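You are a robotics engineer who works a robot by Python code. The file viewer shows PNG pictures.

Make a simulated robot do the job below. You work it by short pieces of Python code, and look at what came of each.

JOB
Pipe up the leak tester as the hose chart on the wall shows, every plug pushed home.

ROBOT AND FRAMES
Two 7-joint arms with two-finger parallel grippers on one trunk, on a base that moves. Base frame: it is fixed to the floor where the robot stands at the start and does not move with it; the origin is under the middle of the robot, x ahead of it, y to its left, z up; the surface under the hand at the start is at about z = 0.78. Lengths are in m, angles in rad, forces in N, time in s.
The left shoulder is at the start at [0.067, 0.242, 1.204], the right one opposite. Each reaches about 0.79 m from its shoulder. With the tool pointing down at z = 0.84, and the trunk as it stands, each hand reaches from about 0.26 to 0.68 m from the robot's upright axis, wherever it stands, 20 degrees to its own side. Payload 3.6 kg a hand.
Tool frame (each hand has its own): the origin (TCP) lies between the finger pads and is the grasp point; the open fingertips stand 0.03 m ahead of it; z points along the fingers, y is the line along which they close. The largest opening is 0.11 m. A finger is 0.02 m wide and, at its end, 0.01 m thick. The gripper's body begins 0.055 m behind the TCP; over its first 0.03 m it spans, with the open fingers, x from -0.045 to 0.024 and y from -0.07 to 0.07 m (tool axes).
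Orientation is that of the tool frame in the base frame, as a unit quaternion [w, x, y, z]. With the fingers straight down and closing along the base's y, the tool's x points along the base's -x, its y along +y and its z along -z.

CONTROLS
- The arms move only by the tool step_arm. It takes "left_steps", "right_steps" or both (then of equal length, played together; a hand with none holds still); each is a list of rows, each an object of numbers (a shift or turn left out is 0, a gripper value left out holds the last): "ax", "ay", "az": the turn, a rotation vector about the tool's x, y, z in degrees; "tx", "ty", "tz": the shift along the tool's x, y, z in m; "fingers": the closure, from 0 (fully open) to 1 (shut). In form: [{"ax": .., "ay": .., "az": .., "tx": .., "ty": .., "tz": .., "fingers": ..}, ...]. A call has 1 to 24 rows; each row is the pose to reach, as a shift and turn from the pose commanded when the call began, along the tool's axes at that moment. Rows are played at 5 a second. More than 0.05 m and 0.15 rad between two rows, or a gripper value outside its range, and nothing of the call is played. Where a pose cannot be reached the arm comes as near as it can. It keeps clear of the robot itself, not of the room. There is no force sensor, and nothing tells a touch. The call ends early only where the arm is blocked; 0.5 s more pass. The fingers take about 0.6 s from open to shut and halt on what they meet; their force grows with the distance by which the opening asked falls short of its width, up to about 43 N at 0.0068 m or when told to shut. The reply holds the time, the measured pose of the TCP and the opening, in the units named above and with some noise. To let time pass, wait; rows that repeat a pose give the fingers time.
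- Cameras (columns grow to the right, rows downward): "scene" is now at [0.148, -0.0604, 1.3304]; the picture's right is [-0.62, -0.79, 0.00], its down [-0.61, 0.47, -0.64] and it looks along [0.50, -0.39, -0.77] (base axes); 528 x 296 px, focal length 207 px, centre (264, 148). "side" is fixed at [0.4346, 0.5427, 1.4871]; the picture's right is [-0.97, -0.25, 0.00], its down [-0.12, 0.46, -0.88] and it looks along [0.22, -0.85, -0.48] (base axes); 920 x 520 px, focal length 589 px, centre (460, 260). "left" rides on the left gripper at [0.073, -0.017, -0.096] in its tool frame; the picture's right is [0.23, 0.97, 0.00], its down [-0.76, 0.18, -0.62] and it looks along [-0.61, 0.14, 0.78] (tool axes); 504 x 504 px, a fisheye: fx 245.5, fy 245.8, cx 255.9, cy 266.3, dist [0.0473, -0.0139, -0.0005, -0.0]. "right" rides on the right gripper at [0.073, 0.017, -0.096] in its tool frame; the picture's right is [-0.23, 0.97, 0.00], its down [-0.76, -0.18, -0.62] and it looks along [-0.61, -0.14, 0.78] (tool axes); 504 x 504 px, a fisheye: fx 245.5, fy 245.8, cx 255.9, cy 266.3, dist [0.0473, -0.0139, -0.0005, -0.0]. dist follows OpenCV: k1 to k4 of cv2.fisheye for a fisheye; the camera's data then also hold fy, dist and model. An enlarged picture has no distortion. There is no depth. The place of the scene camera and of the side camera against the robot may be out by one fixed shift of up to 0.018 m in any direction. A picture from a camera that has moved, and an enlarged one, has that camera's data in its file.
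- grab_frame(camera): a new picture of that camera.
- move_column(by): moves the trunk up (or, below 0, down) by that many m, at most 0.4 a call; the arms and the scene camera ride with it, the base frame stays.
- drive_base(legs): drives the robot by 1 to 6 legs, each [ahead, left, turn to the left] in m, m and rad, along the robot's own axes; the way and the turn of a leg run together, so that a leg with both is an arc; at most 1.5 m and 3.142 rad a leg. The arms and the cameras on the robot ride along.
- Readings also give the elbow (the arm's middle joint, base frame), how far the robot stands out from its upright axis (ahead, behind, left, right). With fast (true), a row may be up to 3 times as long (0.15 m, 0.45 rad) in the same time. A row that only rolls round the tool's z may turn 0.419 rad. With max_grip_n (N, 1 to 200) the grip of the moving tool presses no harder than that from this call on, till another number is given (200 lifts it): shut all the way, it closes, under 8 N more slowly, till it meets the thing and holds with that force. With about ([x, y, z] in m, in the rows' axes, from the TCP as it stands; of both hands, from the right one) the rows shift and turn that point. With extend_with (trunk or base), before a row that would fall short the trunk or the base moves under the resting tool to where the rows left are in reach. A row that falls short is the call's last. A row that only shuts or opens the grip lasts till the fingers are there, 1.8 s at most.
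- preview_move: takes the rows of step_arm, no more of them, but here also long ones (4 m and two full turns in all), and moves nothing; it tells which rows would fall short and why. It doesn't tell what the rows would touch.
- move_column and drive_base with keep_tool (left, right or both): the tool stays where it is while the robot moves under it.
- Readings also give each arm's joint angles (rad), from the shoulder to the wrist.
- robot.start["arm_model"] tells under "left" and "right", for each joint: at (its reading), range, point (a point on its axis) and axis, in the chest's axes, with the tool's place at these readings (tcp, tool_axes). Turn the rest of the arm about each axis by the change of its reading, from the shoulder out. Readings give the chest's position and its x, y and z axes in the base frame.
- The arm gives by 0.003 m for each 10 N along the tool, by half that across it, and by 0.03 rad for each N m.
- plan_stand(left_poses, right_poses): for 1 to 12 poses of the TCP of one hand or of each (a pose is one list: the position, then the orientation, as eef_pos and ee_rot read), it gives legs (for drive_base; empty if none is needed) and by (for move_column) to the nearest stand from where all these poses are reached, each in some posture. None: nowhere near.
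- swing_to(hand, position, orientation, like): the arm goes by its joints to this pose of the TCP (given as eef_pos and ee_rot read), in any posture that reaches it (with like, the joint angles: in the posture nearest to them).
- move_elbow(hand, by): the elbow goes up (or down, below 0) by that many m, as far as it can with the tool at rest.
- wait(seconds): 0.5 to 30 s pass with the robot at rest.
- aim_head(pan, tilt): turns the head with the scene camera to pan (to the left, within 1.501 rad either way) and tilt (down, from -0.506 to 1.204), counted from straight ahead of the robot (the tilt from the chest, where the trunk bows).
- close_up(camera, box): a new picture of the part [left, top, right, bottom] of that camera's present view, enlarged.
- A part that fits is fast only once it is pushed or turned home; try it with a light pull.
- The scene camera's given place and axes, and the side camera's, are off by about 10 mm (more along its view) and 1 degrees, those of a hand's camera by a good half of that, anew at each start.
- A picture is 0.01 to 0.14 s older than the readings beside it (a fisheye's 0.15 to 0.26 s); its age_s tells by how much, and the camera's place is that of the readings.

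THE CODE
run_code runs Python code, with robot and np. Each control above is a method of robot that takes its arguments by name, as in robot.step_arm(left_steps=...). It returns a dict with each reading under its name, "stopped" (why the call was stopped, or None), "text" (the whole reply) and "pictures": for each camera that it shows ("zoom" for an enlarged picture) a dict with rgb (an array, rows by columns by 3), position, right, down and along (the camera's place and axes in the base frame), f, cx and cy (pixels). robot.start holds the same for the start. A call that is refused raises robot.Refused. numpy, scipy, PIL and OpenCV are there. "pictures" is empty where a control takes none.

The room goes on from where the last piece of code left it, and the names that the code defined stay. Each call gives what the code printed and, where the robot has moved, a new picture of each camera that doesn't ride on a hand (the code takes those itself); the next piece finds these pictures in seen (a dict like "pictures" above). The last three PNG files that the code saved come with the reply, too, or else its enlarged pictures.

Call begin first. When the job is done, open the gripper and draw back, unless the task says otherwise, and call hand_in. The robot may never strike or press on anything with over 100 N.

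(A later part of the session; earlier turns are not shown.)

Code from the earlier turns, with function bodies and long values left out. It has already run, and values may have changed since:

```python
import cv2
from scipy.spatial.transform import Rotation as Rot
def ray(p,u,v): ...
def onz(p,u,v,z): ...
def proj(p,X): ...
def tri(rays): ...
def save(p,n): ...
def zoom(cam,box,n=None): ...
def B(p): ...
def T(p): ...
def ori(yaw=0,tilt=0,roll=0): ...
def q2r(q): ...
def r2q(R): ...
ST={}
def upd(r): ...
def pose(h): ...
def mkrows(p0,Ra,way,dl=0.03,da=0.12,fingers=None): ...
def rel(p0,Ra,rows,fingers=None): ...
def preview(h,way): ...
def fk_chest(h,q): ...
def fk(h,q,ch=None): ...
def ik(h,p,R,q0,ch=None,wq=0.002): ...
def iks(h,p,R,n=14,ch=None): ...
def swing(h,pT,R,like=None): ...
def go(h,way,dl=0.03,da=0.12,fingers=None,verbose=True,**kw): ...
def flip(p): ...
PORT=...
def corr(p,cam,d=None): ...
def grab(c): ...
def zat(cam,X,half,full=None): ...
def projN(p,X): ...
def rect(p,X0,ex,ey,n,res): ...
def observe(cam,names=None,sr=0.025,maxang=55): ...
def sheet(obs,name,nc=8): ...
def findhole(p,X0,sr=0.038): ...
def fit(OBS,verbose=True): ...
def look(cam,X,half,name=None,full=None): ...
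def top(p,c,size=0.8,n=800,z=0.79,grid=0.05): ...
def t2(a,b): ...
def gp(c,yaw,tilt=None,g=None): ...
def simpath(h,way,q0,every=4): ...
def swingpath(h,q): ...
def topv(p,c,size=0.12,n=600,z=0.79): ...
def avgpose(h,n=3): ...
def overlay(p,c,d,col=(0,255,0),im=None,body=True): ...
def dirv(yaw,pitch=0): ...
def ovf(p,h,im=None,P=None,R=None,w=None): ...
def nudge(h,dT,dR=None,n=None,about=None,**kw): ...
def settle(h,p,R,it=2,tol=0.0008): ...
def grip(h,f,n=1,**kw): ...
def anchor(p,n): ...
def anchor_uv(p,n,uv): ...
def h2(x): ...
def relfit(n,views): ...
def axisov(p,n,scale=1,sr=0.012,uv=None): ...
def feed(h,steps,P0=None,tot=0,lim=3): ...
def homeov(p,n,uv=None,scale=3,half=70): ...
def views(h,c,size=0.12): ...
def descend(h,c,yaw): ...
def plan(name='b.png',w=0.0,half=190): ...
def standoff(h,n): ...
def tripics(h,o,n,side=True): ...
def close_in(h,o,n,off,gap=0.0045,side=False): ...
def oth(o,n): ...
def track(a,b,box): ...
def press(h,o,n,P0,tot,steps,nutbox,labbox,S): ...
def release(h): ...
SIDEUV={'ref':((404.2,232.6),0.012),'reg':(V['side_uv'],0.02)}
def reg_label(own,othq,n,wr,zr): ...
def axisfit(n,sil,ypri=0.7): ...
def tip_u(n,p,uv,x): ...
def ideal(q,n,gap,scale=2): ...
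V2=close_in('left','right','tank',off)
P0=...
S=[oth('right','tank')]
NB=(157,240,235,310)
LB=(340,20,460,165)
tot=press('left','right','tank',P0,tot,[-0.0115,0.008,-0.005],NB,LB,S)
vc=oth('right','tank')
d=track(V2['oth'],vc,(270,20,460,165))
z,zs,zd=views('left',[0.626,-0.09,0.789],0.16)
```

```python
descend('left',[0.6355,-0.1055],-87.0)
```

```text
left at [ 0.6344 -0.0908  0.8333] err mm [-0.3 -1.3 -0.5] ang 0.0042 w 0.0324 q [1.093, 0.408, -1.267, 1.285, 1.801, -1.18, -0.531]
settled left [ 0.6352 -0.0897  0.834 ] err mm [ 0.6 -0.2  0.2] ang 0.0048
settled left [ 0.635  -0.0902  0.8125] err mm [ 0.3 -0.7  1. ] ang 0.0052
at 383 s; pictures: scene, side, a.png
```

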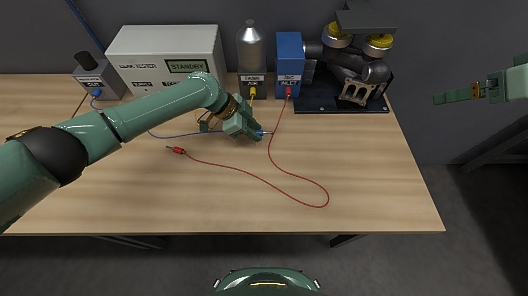

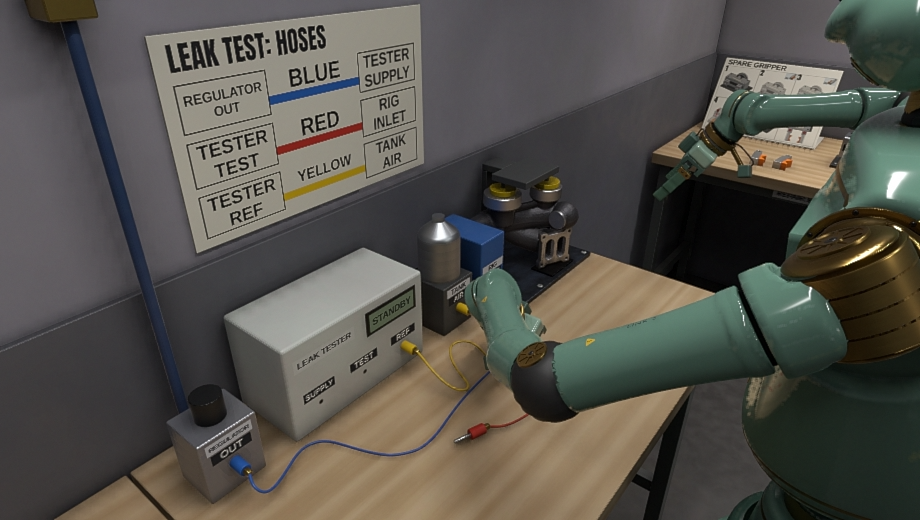

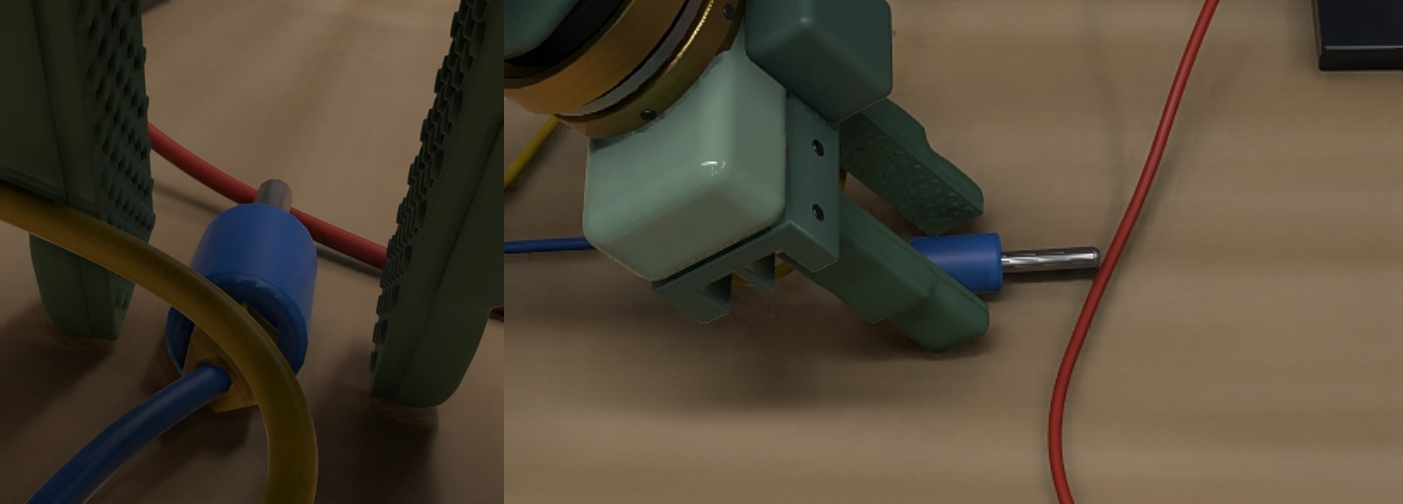

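```python
grip('left',1.0); upd(robot.wait(seconds=0.5))
go('left',[gp([0.633,-0.1055,0.798],-87),gp([0.55,-0.095,0.805],-90)],dl=0.008)
look('left',[0.58,-0.05,0.79],130,'a.png')
go('left',[gp([0.53,-0.07,0.88],-85),gp([0.54,0.05,0.97],-55)],dl=0.02,da=0.1)
plan('b.png',w=0.05)
```

```text
width 0.0163
left at [ 0.548  -0.0792  0.8257] err mm [-2.  -0.2 -1.1] ang 0.0083 w 0.0166 q [1.009, 0.599, -1.342, 1.674, 1.648, -1.093, -0.361]
left at [0.5305 0.0627 0.9918] err mm [-0.3 -0.4  0. ] ang 0.0053 w 0.0166 q [1.196, 1.175, -1.197, 2.265, 1.632, -1.183, 0.424]
at 390 s; pictures: scene, side, a.png, b.png
```

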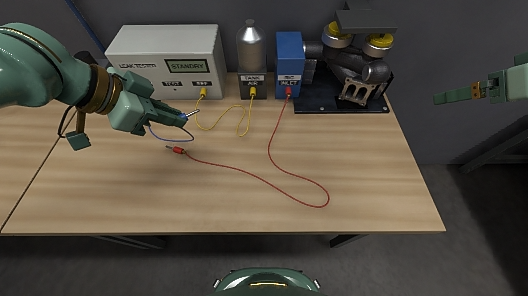

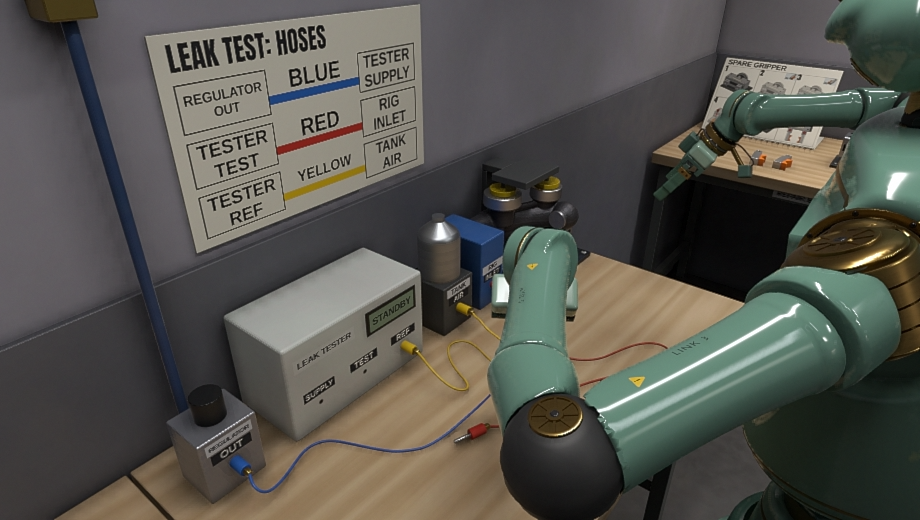

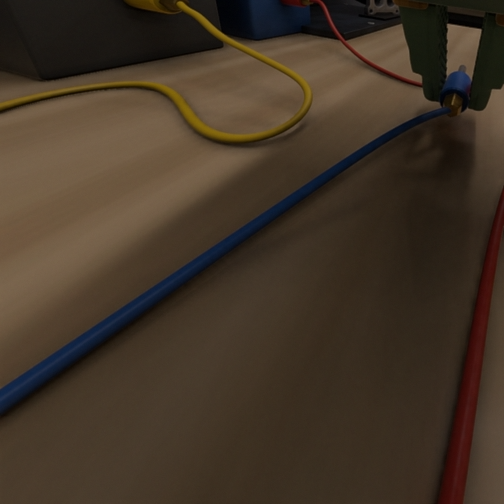

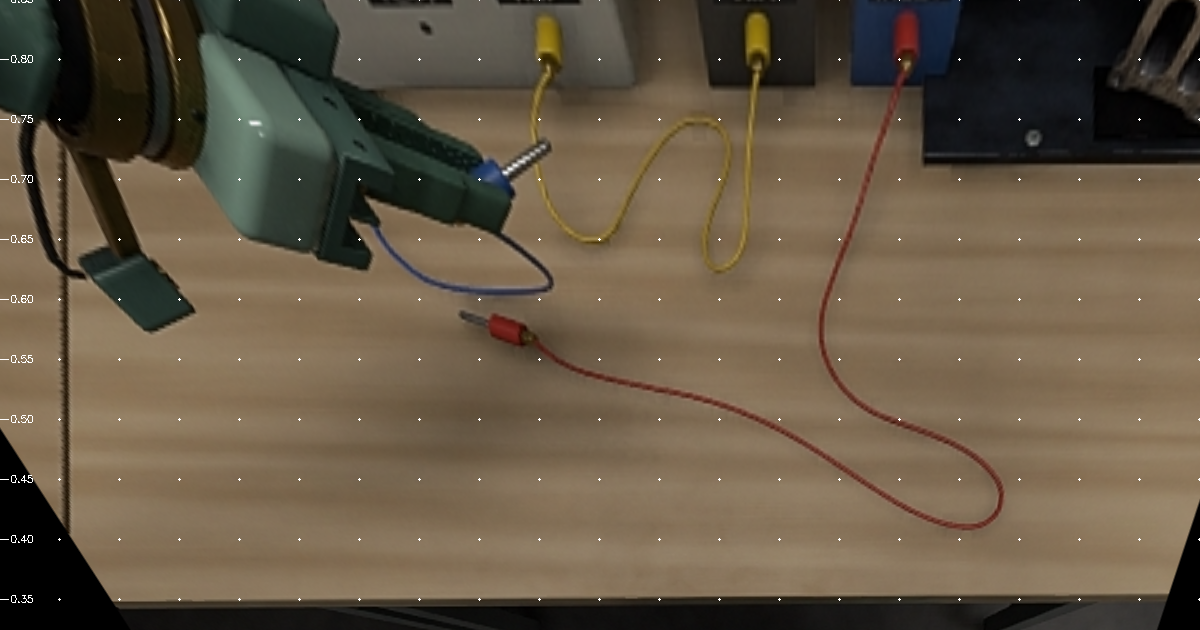

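```python
go('left',[gp([0.60,0.08,1.06],-25)],dl=0.02,da=0.1)
r=upd(robot.drive_base(legs=[[0.0,0.22,0.003]])); upd(robot.wait(seconds=0.5)); print(T(ST['robot x, y, heading'][:2]+[0]),ST['robot x, y, heading'][2],r['stopped'])
go('left',[gp([0.58,0.40,1.03],-20),gp([0.56,0.44,0.93],-20),gp([0.60,0.40,0.87],-20)],dl=0.02,da=0.1)
plan('a.png',w=0.1)
go('left',[gp([0.66,0.31,0.85],-10),gp([0.70,0.264,0.84],0)],dl=0.015,da=0.1)
plan('b.png',w=0.1)
```

```text
left at [0.586  0.0892 1.0805] err mm [ 0.5  2.4 -1.3] ang 0.0044 w 0.0166 q [1.466, 1.084, -1.173, 2.22, 1.667, -1.557, 1.148]
[0.0976 0.0814 0.    ] -0.424 None
left at [0.585  0.4052 0.8926] err mm [ 0.  -0.3  0.8] ang 0.0043 w 0.0166 q [1.002, 1.269, -1.286, 2.019, 1.107, -0.894, 0.834]
left at [0.6848 0.267  0.8596] err mm [ 0.8  3.  -2.2] ang 0.0019 w 0.0166 q [1.084, 0.63, -1.299, 1.641, 0.934, -1.381, 1.48]
at 402 s; pictures: scene, side, a.png, b.png
```

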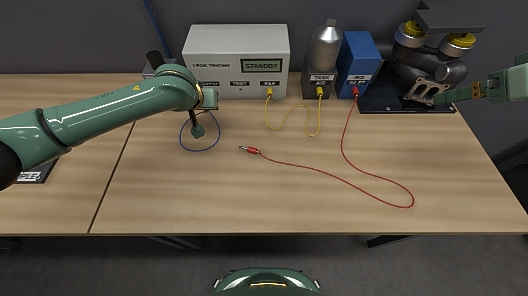

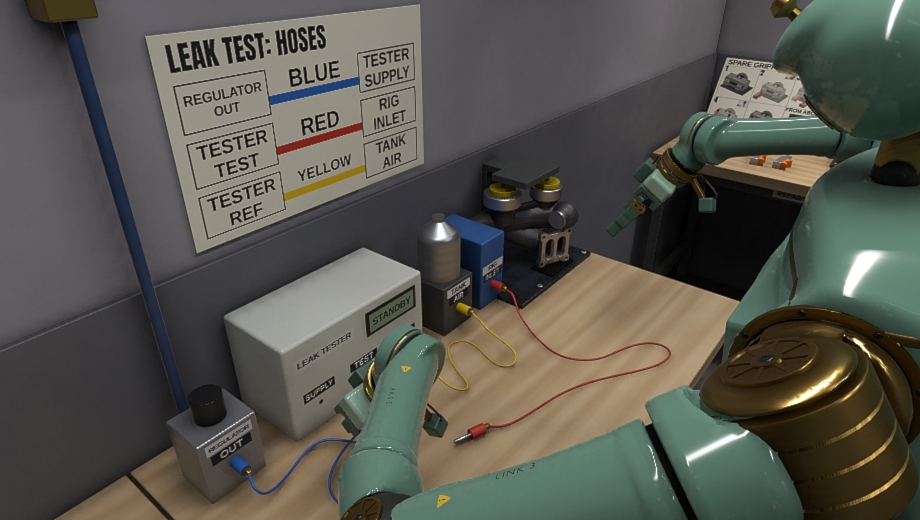

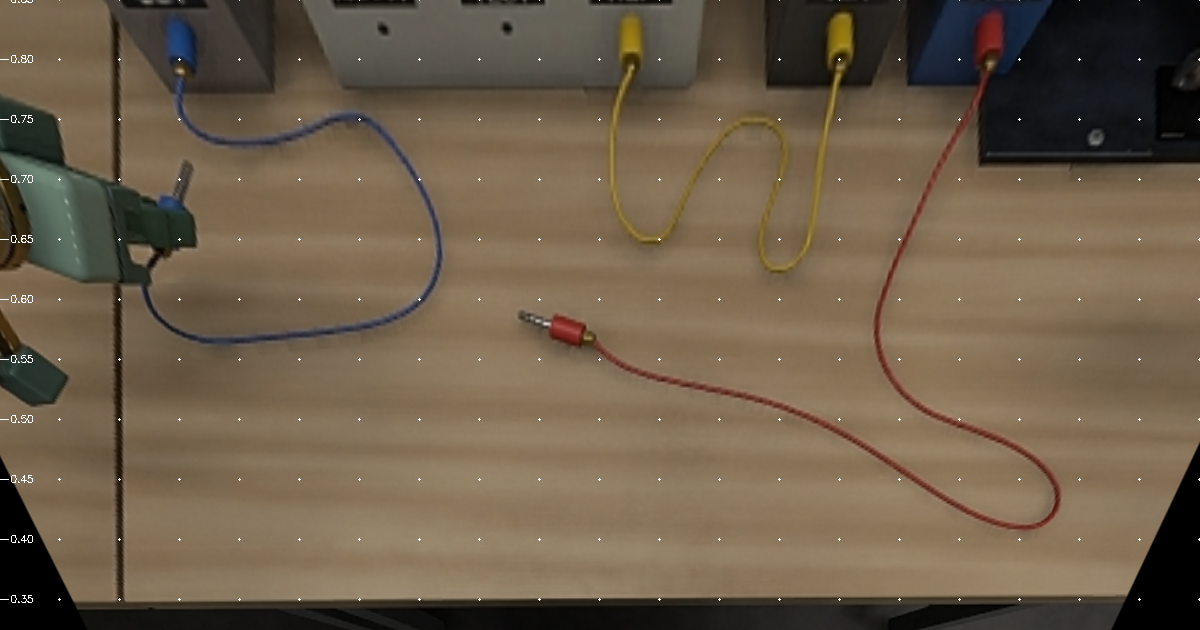

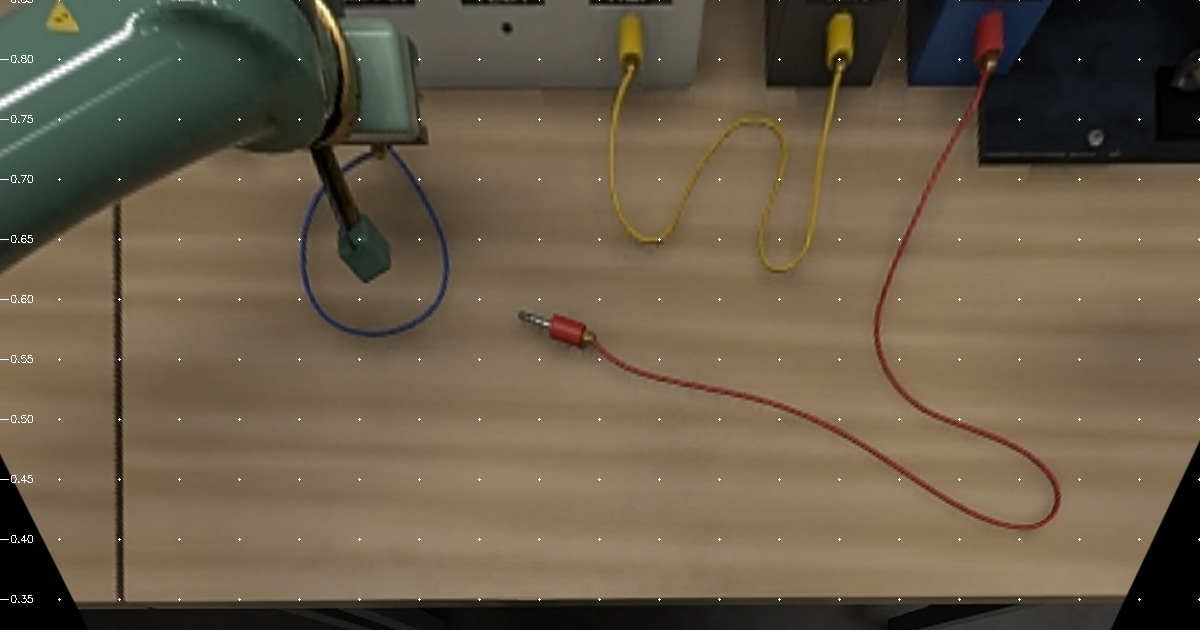

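```python
standoff('left','supply')
go('right',[([0.60,-0.08,0.98],ori(50,35)),([0.665,0.09,0.89],ori(63,35))],fingers=0)
V=tripics('left','right','supply',side=True)
```

```text
left at [0.7054 0.2619 0.8535] err mm [-1.2 -1.4  2.3] ang 0.0023 w 0.0166 q [1.098, 0.572, -1.293, 1.522, 0.929, -1.332, 1.426]
settled left [0.7086 0.2644 0.8507] err mm [ 1.9  1.1 -0.5] ang 0.0023
right at [0.6642 0.0903 0.8906] err mm [-0.8  0.3  0.6] ang 0.0062 w 0.1096 q [1.223, 0.349, -1.354, 1.408, 1.477, -1.086, 0.194]
right hole [692.  421.2] 0.99
side hole [366.1 196.2] 0.98
at 410 s; pictures: scene, side, a.png, b.png, c.png
```

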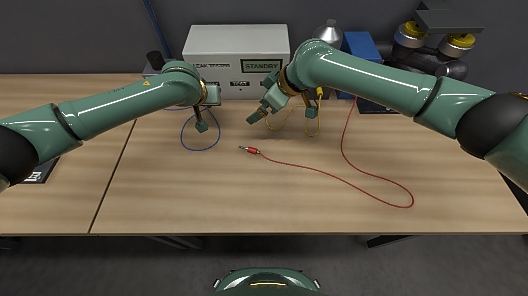

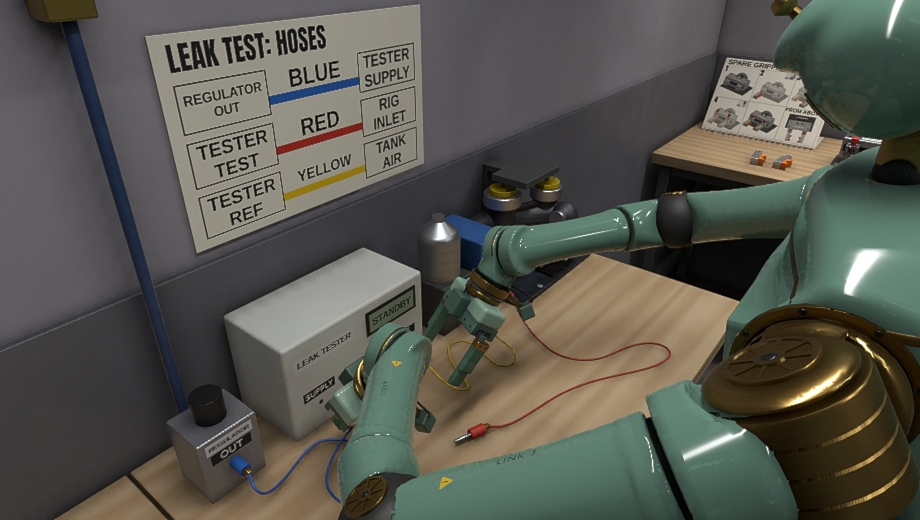

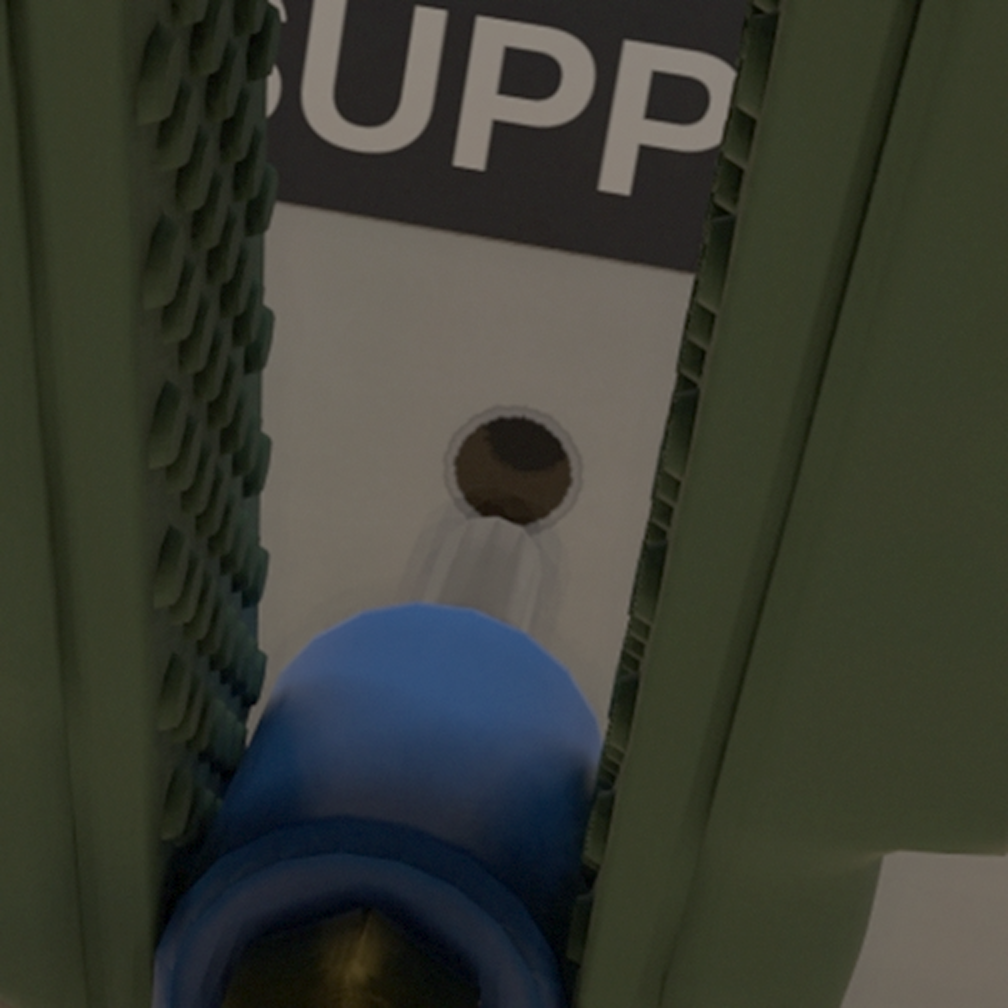

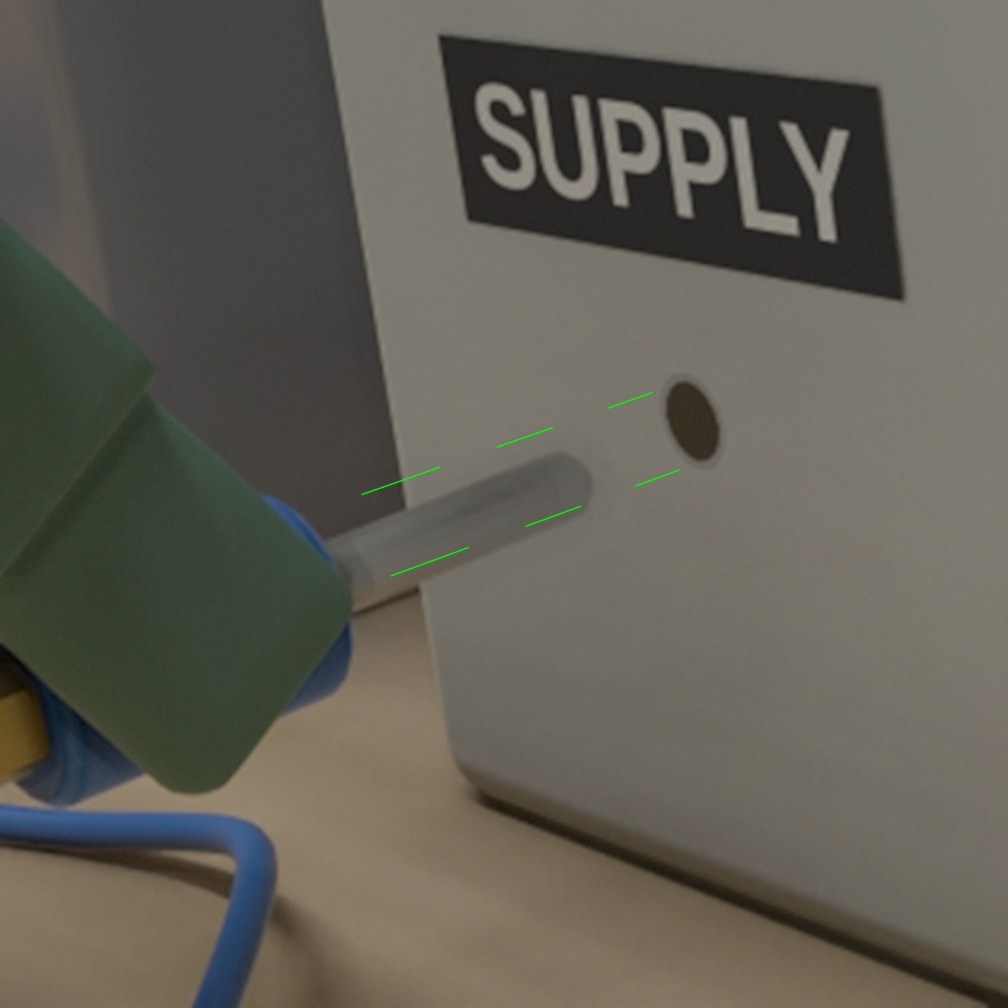

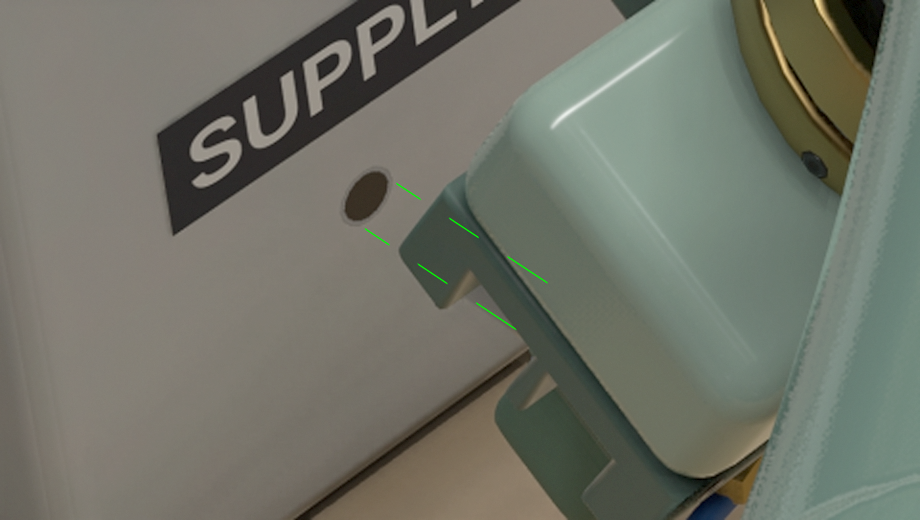

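```python
SIDEUV['supply']=(V['side_uv'],0.02)
off=relfit('supply',[(V['own'],h2((513,469)),h2((490,567)),None),(V['oth'],V['oth_uv'],h2((563,484)),h2((350,570)))])
nudge('left',[0,0,0],Rot.from_rotvec(B([0,1,0])*np.radians(2.0)),n=2,about=PORT['supply']+off)
V2=close_in('left','right','supply',off)
save(ideal(anchor(V2['own'],'supply')[0],'supply',0.0045),'a.png')
```

```text
tip - hole mm [-14.76  -0.25  -1.54] res [0.17 0.17]
 pitch if yaw is nominal 1.87 n [-0.033   0.365   0.9304]
cmd [10.3  0.2  1.5] meas [9.7 1.2 0.4]
right hole [693.6 421.2] 0.96
at 415 s; pictures: scene, side, b.png, a.png
```

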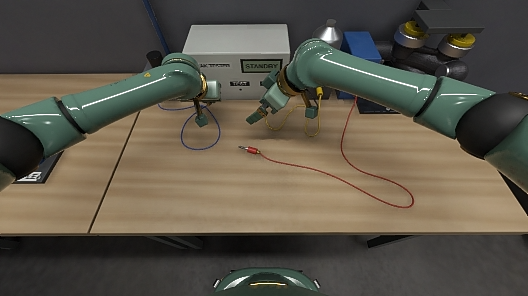

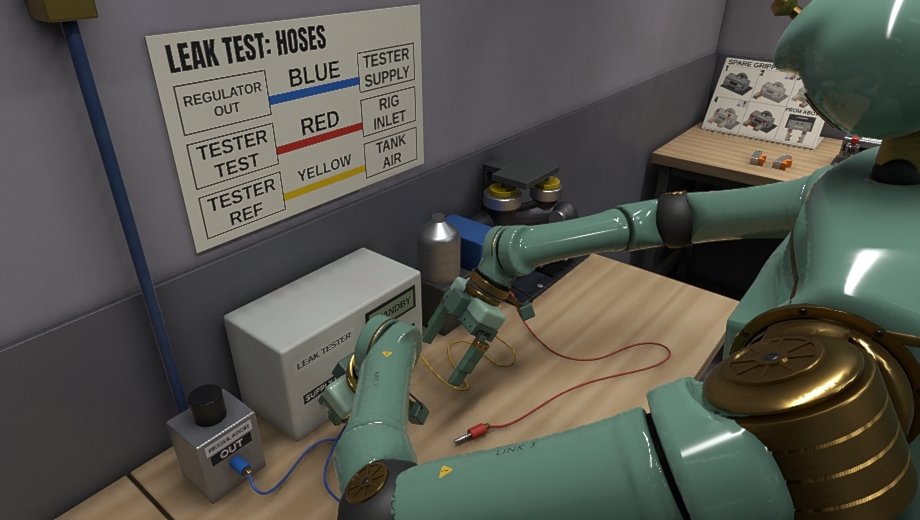

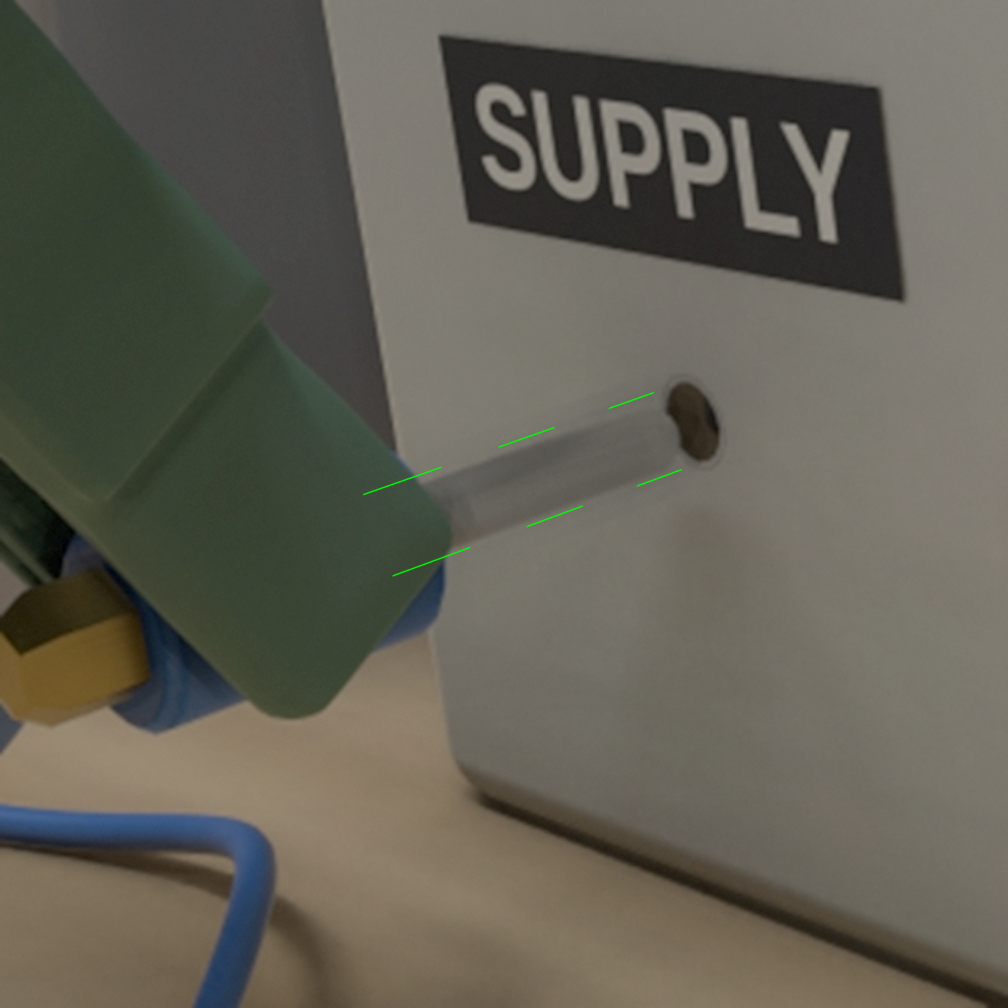

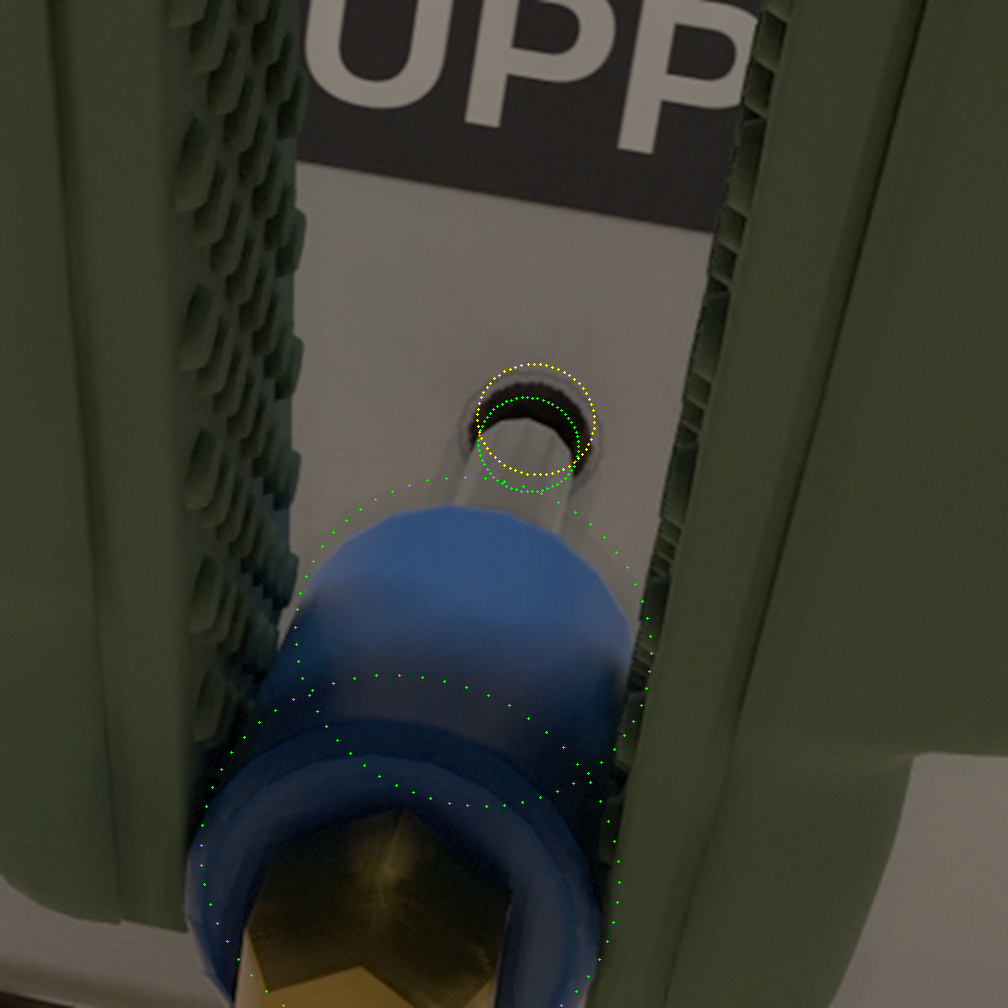

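```python
P0,tot=feed('left',[0.007,0.007],lim=2.5)
if tot>0.0135: P0,tot=feed('left',[0.008,0.004,0.004,0.003],P0,tot,6.5)
S=[oth('right','supply')]; save(S[0],'a.png')
```

```text
cmd 7.0 meas [ 8.2 -0.6  1.4] u 0.7270 rot [-0.    2.1   0.07] w 0.0166
cmd 14.0 meas [14.2  0.1  0.8] u 0.7331 rot [-0.08  1.87 -0.01] w 0.0166
cmd 22.0 meas [21.4 -0.9  0.6] u 0.7403 rot [-0.18  2.11 -0.11] w 0.0166
cmd 26.0 meas [22.4 -1.1  0.1] u 0.7412 rot [-0.12  2.23 -0.01] w 0.0166
cmd 30.0 meas [26.5 -1.   0.8] u 0.7454 rot [-0.02  2.59  0.05] w 0.0166
cmd 33.0 meas [29.5 -0.3  2. ] u 0.7483 rot [0.06 2.46 0.02] w 0.0166
at 427 s; pictures: scene, side, a.png
```

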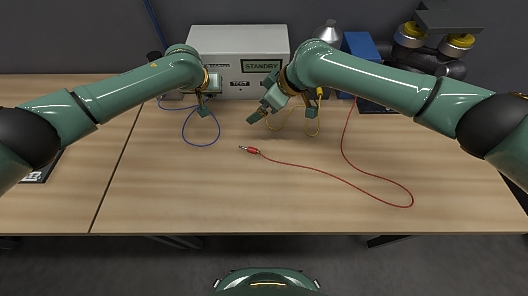

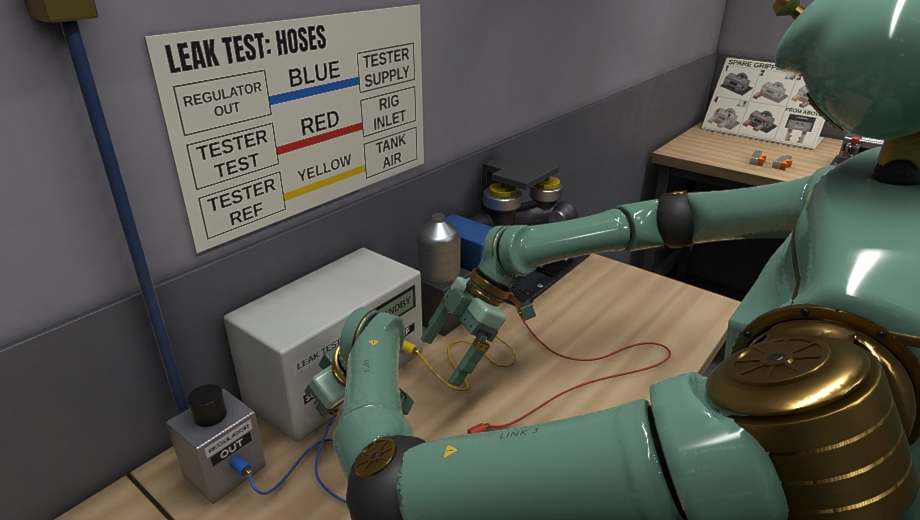

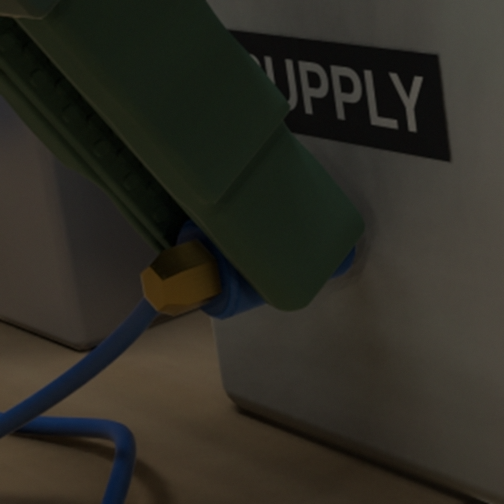

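```python
NB=(142,242,222,315); LB=(350,45,455,165)
tot=press('left','right','supply',P0,tot,[0.002,0.002,0.002,0.002],NB,LB,S)
save(S[-1],'a.png')
```

```text
cmd 35.0 meas [31.3 -0.2  1.9] u 0.7501 rot [-0.01  2.2  -0.05] w 0.0166
   nut moved mm [ 2.06 -0.68]
cmd 37.0 meas [33.5 -0.4  0.7] u 0.7524 rot [-0.1   2.37 -0.04] w 0.0166
   nut moved mm [ 4.03 -1.4 ]
cmd 39.0 meas [33.5 -0.5  0.8] u 0.7524 rot [-0.19  2.5  -0.02] w 0.0166
   nut moved mm [ 4.11 -1.47]
cmd 41.0 meas [33.6 -0.5  0.9] u 0.7525 rot [-0.15  2.66 -0.03] w 0.0166
   nut moved mm [ 4.08 -1.73]
at 433 s; pictures: scene, side, a.png
```

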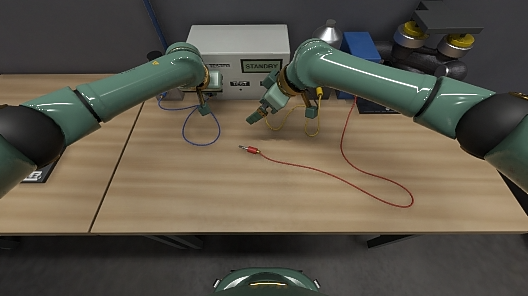

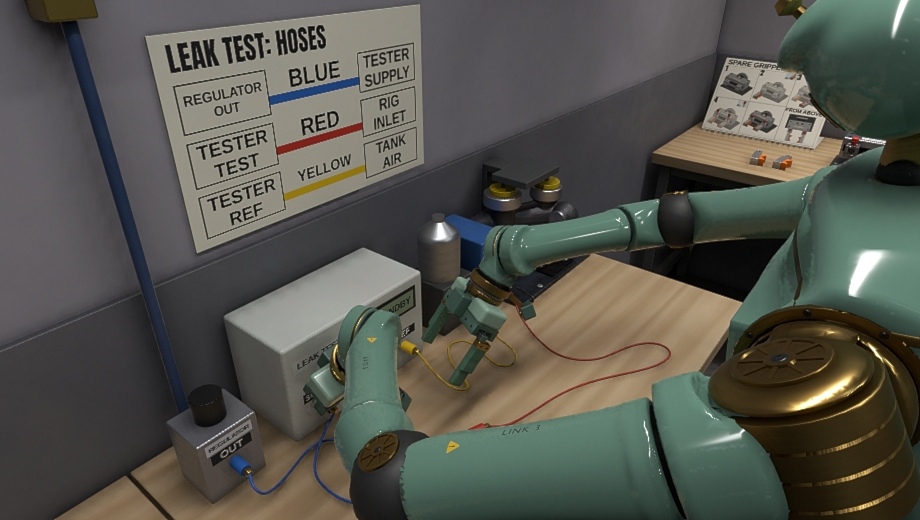

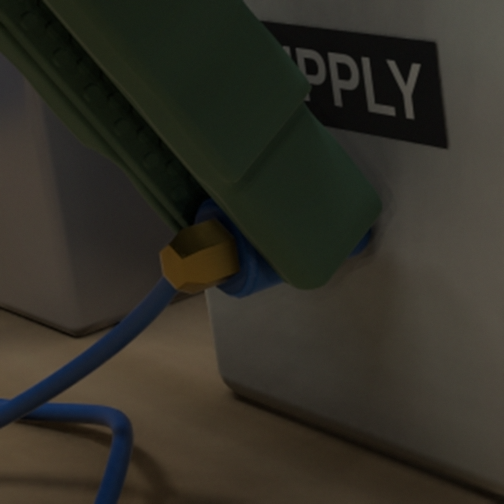

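```python
tot=press('left','right','supply',P0,tot,[-0.0095,0.008,-0.005],NB,LB,S)
release('left')
vc=oth('right','supply'); d=track(V2['oth'],vc,(270,20,460,165))
save(np.hstack([vc['rgb'],cv2.resize(homeov(vc,'supply',V2['oth_uv']+d,3,84),(504,504))]),'c.png')
go('right',[([0.60,-0.08,1.0],ori(40,35)),([0.55,-0.32,1.03],ori(10,35))])
simpath('left',[(T(pose('left')[0]),pose('left')[1]),gp([0.62,0.2,0.93],30),gp([0.572,0.127,0.87],72),gp([0.572,0.127,0.79],72),gp([0.60,0.15,0.86],50),gp([0.69,0.169,0.84],0)],ST['left_joint angles'],4)
```

```text
cmd 31.5 meas [33.4 -0.4  0.2] u 0.7522 rot [-0.02  1.85 -0.03] w 0.0166
   nut moved mm [ 4.05 -0.71]
cmd 39.5 meas [33.6 -0.5  0.8] u 0.7525 rot [-0.16  2.67 -0.04] w 0.0166
   nut moved mm [ 4.06 -1.62]
cmd 34.5 meas [33.5 -0.4  0.6] u 0.7524 rot [-0.24  2.38 -0.12] w 0.0166
   nut moved mm [ 4.07 -1.19]
width 0.0373
left at [0.7043 0.2655 0.9427] err mm [ 0.   1.8 -1.7] ang 0.0052 w 0.0373 q [1.25, 0.627, -1.257, 1.667, 1.189, -1.573, 1.487]
right at [ 0.5492 -0.3187  1.029 ] err mm [-0.8  1.3 -1. ] ang 0.0059 w 0.1096 q [1.251, 1.62, -1.201, 2.192, 1.548, -1.094, 0.806]
0 [0.6848 0.2507 0.9443] [ 1.21  0.59 -1.23  1.73  1.18 -1.74  1.7 ] 0.0 0.78 [0.415  0.4748 1.0821]
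4 [0.6061 0.192  0.9518] [ 1.59  0.39 -1.75  1.87  1.55 -2.06  2.75] 0.0 0.26 [0.4647 0.4174 1.1644]
8 [0.5838 0.1462 0.9175] [ 2.07 -0.22 -2.46  1.6   2.03 -1.37  3.  ] 0.0001 0.0 [0.4568 0.2398 1.2895]
10 [0.5726 0.1232 0.9004] [ 2.05 -0.39 -2.57  1.42  2.32 -1.34  3.  ] 0.0047 0.0 [0.4427 0.1929 1.2757]
11 [0.5671 0.1118 0.8918] [ 2.   -0.4  -2.57  1.32  2.43 -1.4   3.  ] 0.0136 0.0 [0.444  0.1883 1.2609]
12 [0.5671 0.1118 0.8651] [ 1.89 -0.4  -2.57  1.24  2.38 -1.43  3.  ] 0.0173 0.0 [0.4494 0.19   1.2322]
13 [0.5671 0.1118 0.8385] [ 1.79 -0.39 -2.57  1.15  2.33 -1.45  3.  ] 0.0195 0.0 [0.4518 0.1918 1.2024]
14 [0.5671 0.1118 0.8118] [ 1.68 -0.39 -2.57  1.05  2.28 -1.48  3.  ] 0.0198 0.0 [0.4502 0.1919 1.1711]
15 [0.5727 0.1183 0.8293] [ 1.78 -0.37 -2.57  1.2   2.21 -1.41  3.  ] 0.0131 0.0 [0.4543 0.1973 1.1988]
16 [0.5784 0.1248 0.8468] [ 1.86 -0.35 -2.57  1.33  2.13 -1.35  3.  ] 0.0063 0.0 [0.4557 0.2023 1.2239]
20 [0.6108 0.1456 0.8768] [ 0.62 -0.1  -0.73  1.58  0.52 -2.36  2.12] 0.0 0.3 [0.3306 0.2733 0.9396]
24 [0.6529 0.1612 0.8668] [ 0.87  0.25 -1.05  1.61  0.8  -1.91  1.83] 0.0 0.65 [0.3871 0.3762 0.9846]
26 [0.674  0.169  0.8618] [ 0.95  0.34 -1.12  1.58  0.83 -1.63  1.54] 0.0 0.74 [0.3966 0.4041 1.0036]
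at 446 s; pictures: scene, side, c.png
```

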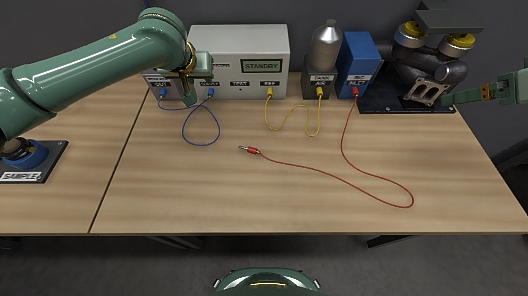

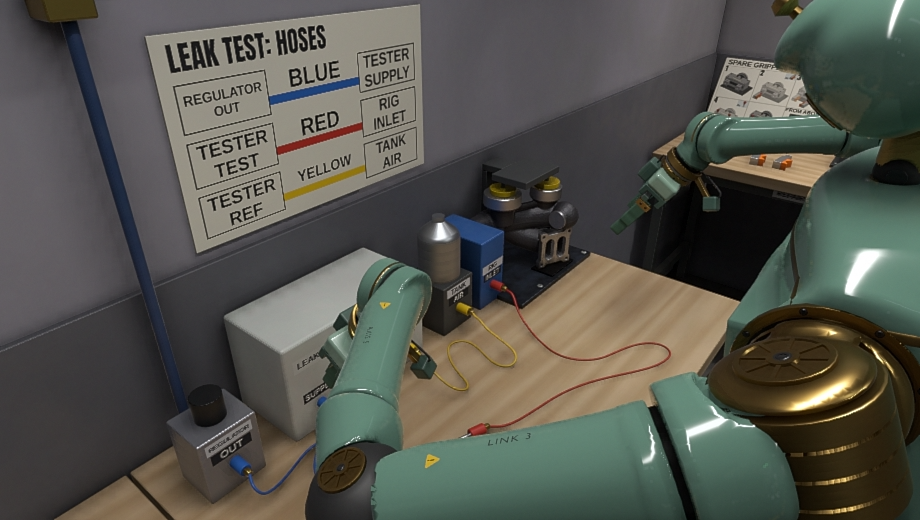

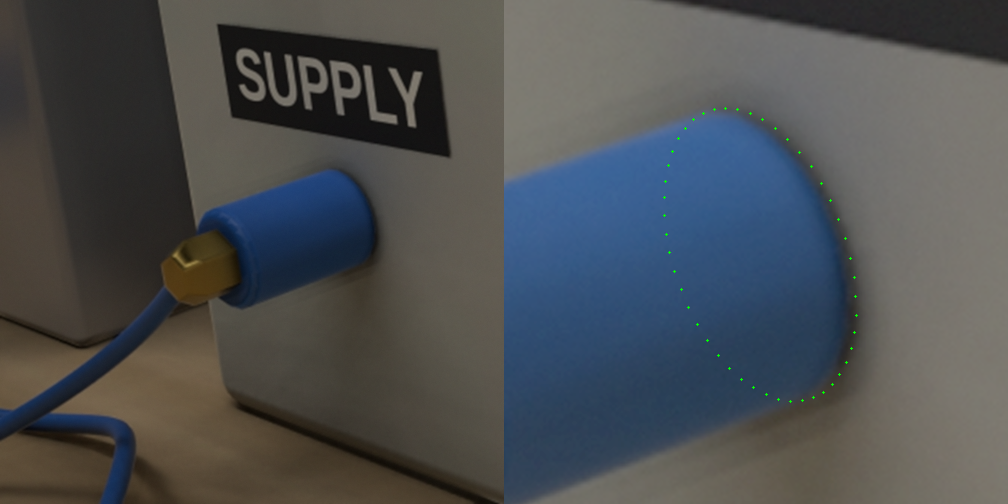

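```python
go('left',[([0.60,0.36,1.03],ori(-20,35))],fingers=0)
r=upd(robot.drive_base(legs=[[0.002,0.15,-0.003]])); upd(robot.wait(seconds=0.5)); print(T(ST['robot x, y, heading'][:2]+[0]),ST['robot x, y, heading'][2],r['stopped'])
go('right',[gp([0.57,0.05,0.95],55),gp([0.572,0.127,0.86],72)],fingers=0.69); upd(robot.wait(seconds=0.5))
z,zs,zd=views('right',[0.572,0.13,0.789])
t_=look('side',PORT['test']+[-0.02,0,0],40); im,uv=axisov(t_,'test'); SIDEUV['test']=(uv,0.02); save(im,'b.png')
```

```text
left at [0.6007 0.3591 1.032 ] err mm [ 0.7 -0.9  2. ] ang 0.0024 w 0.1101 q [1.251, 1.189, -1.101, 2.15, 1.52, -1.405, 1.012]
[0.1024 0.2316 0.    ] -0.429 None
right at [0.5672 0.1122 0.8818] err mm [0.1 0.4 0. ] ang 0.0082 w 0.0339 q [1.098, 0.831, -1.344, 1.885, 1.566, -1.04, -0.014]
side hole [364.8 202.8] 0.99
at 453 s; pictures: scene, side, a.png, b.png
```

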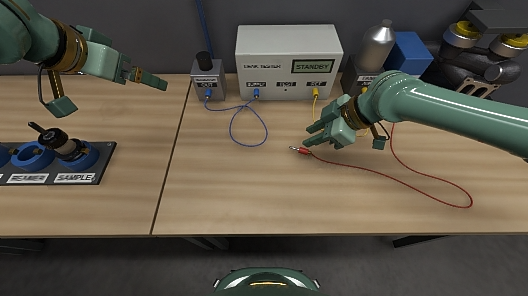

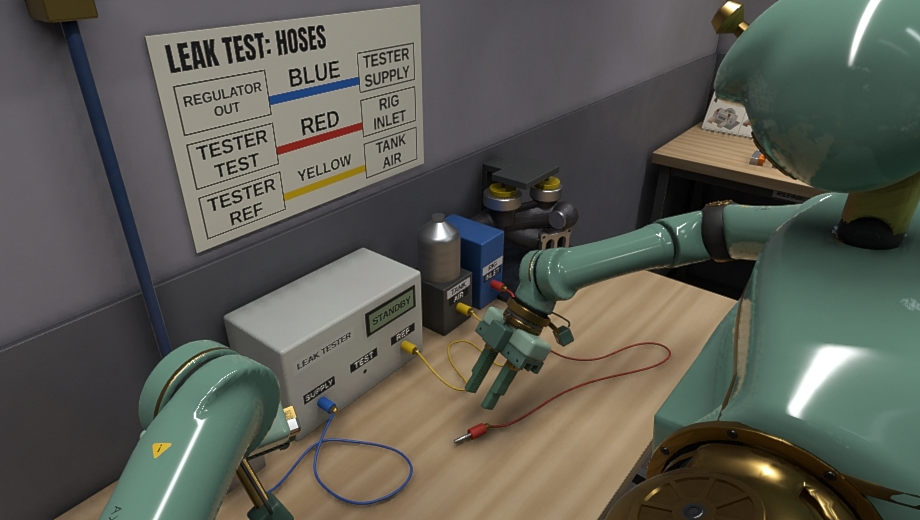

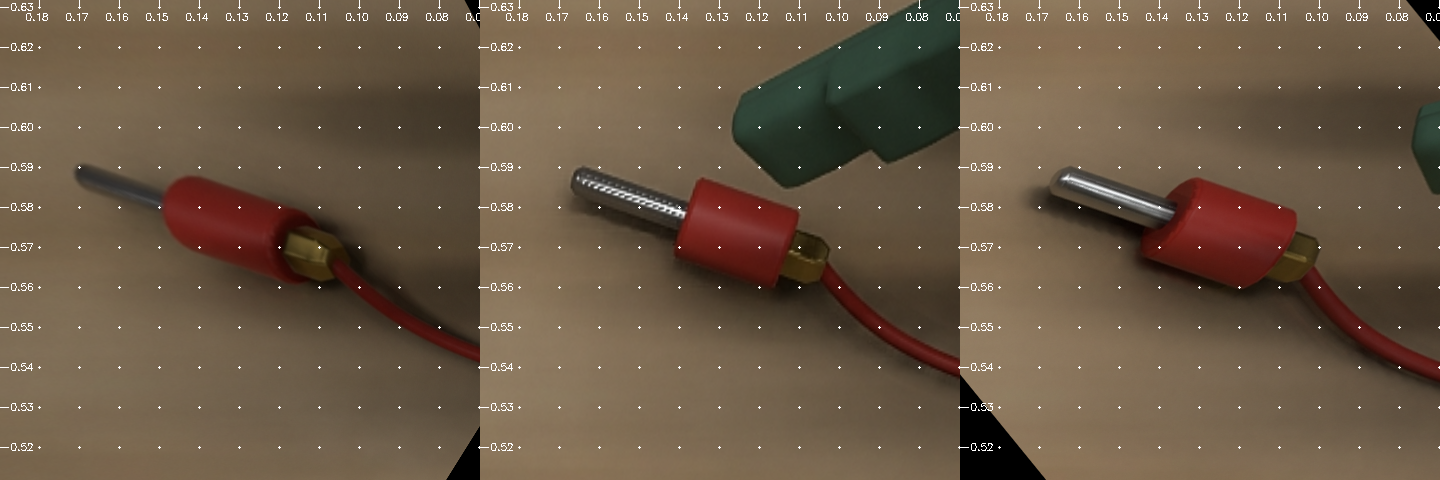

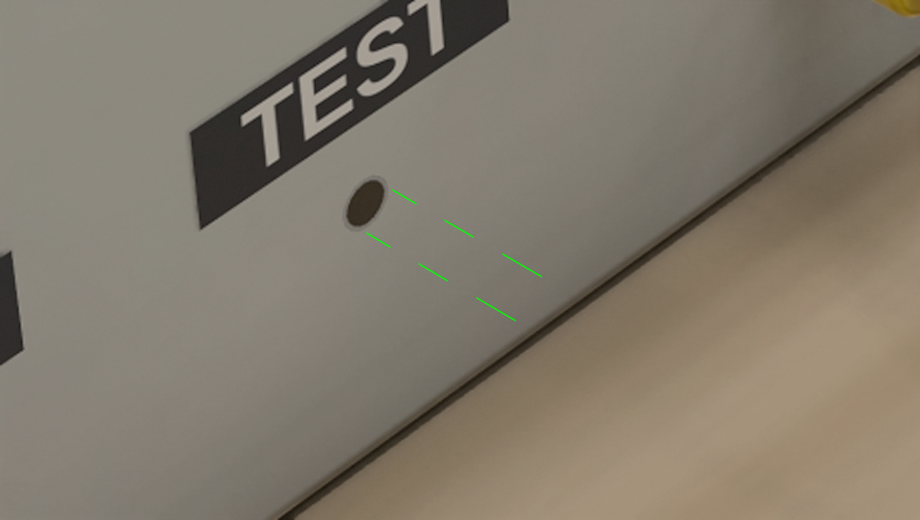

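```python
descend('right',[0.5735,0.126],72.0)
```

```text
right at [0.5683 0.1102 0.8333] err mm [-0.2 -0.6 -0.5] ang 0.0077 w 0.0339 q [1.004, 0.794, -1.351, 1.775, 1.513, -0.937, -0.14]
settled right [0.5677 0.1111 0.8356] err mm [-0.9  0.4  1.8] ang 0.0073
settled right [0.5671 0.1112 0.8107] err mm [-1.5  0.4 -0.8] ang 0.0021
at 462 s; pictures: scene, side, a.png
```

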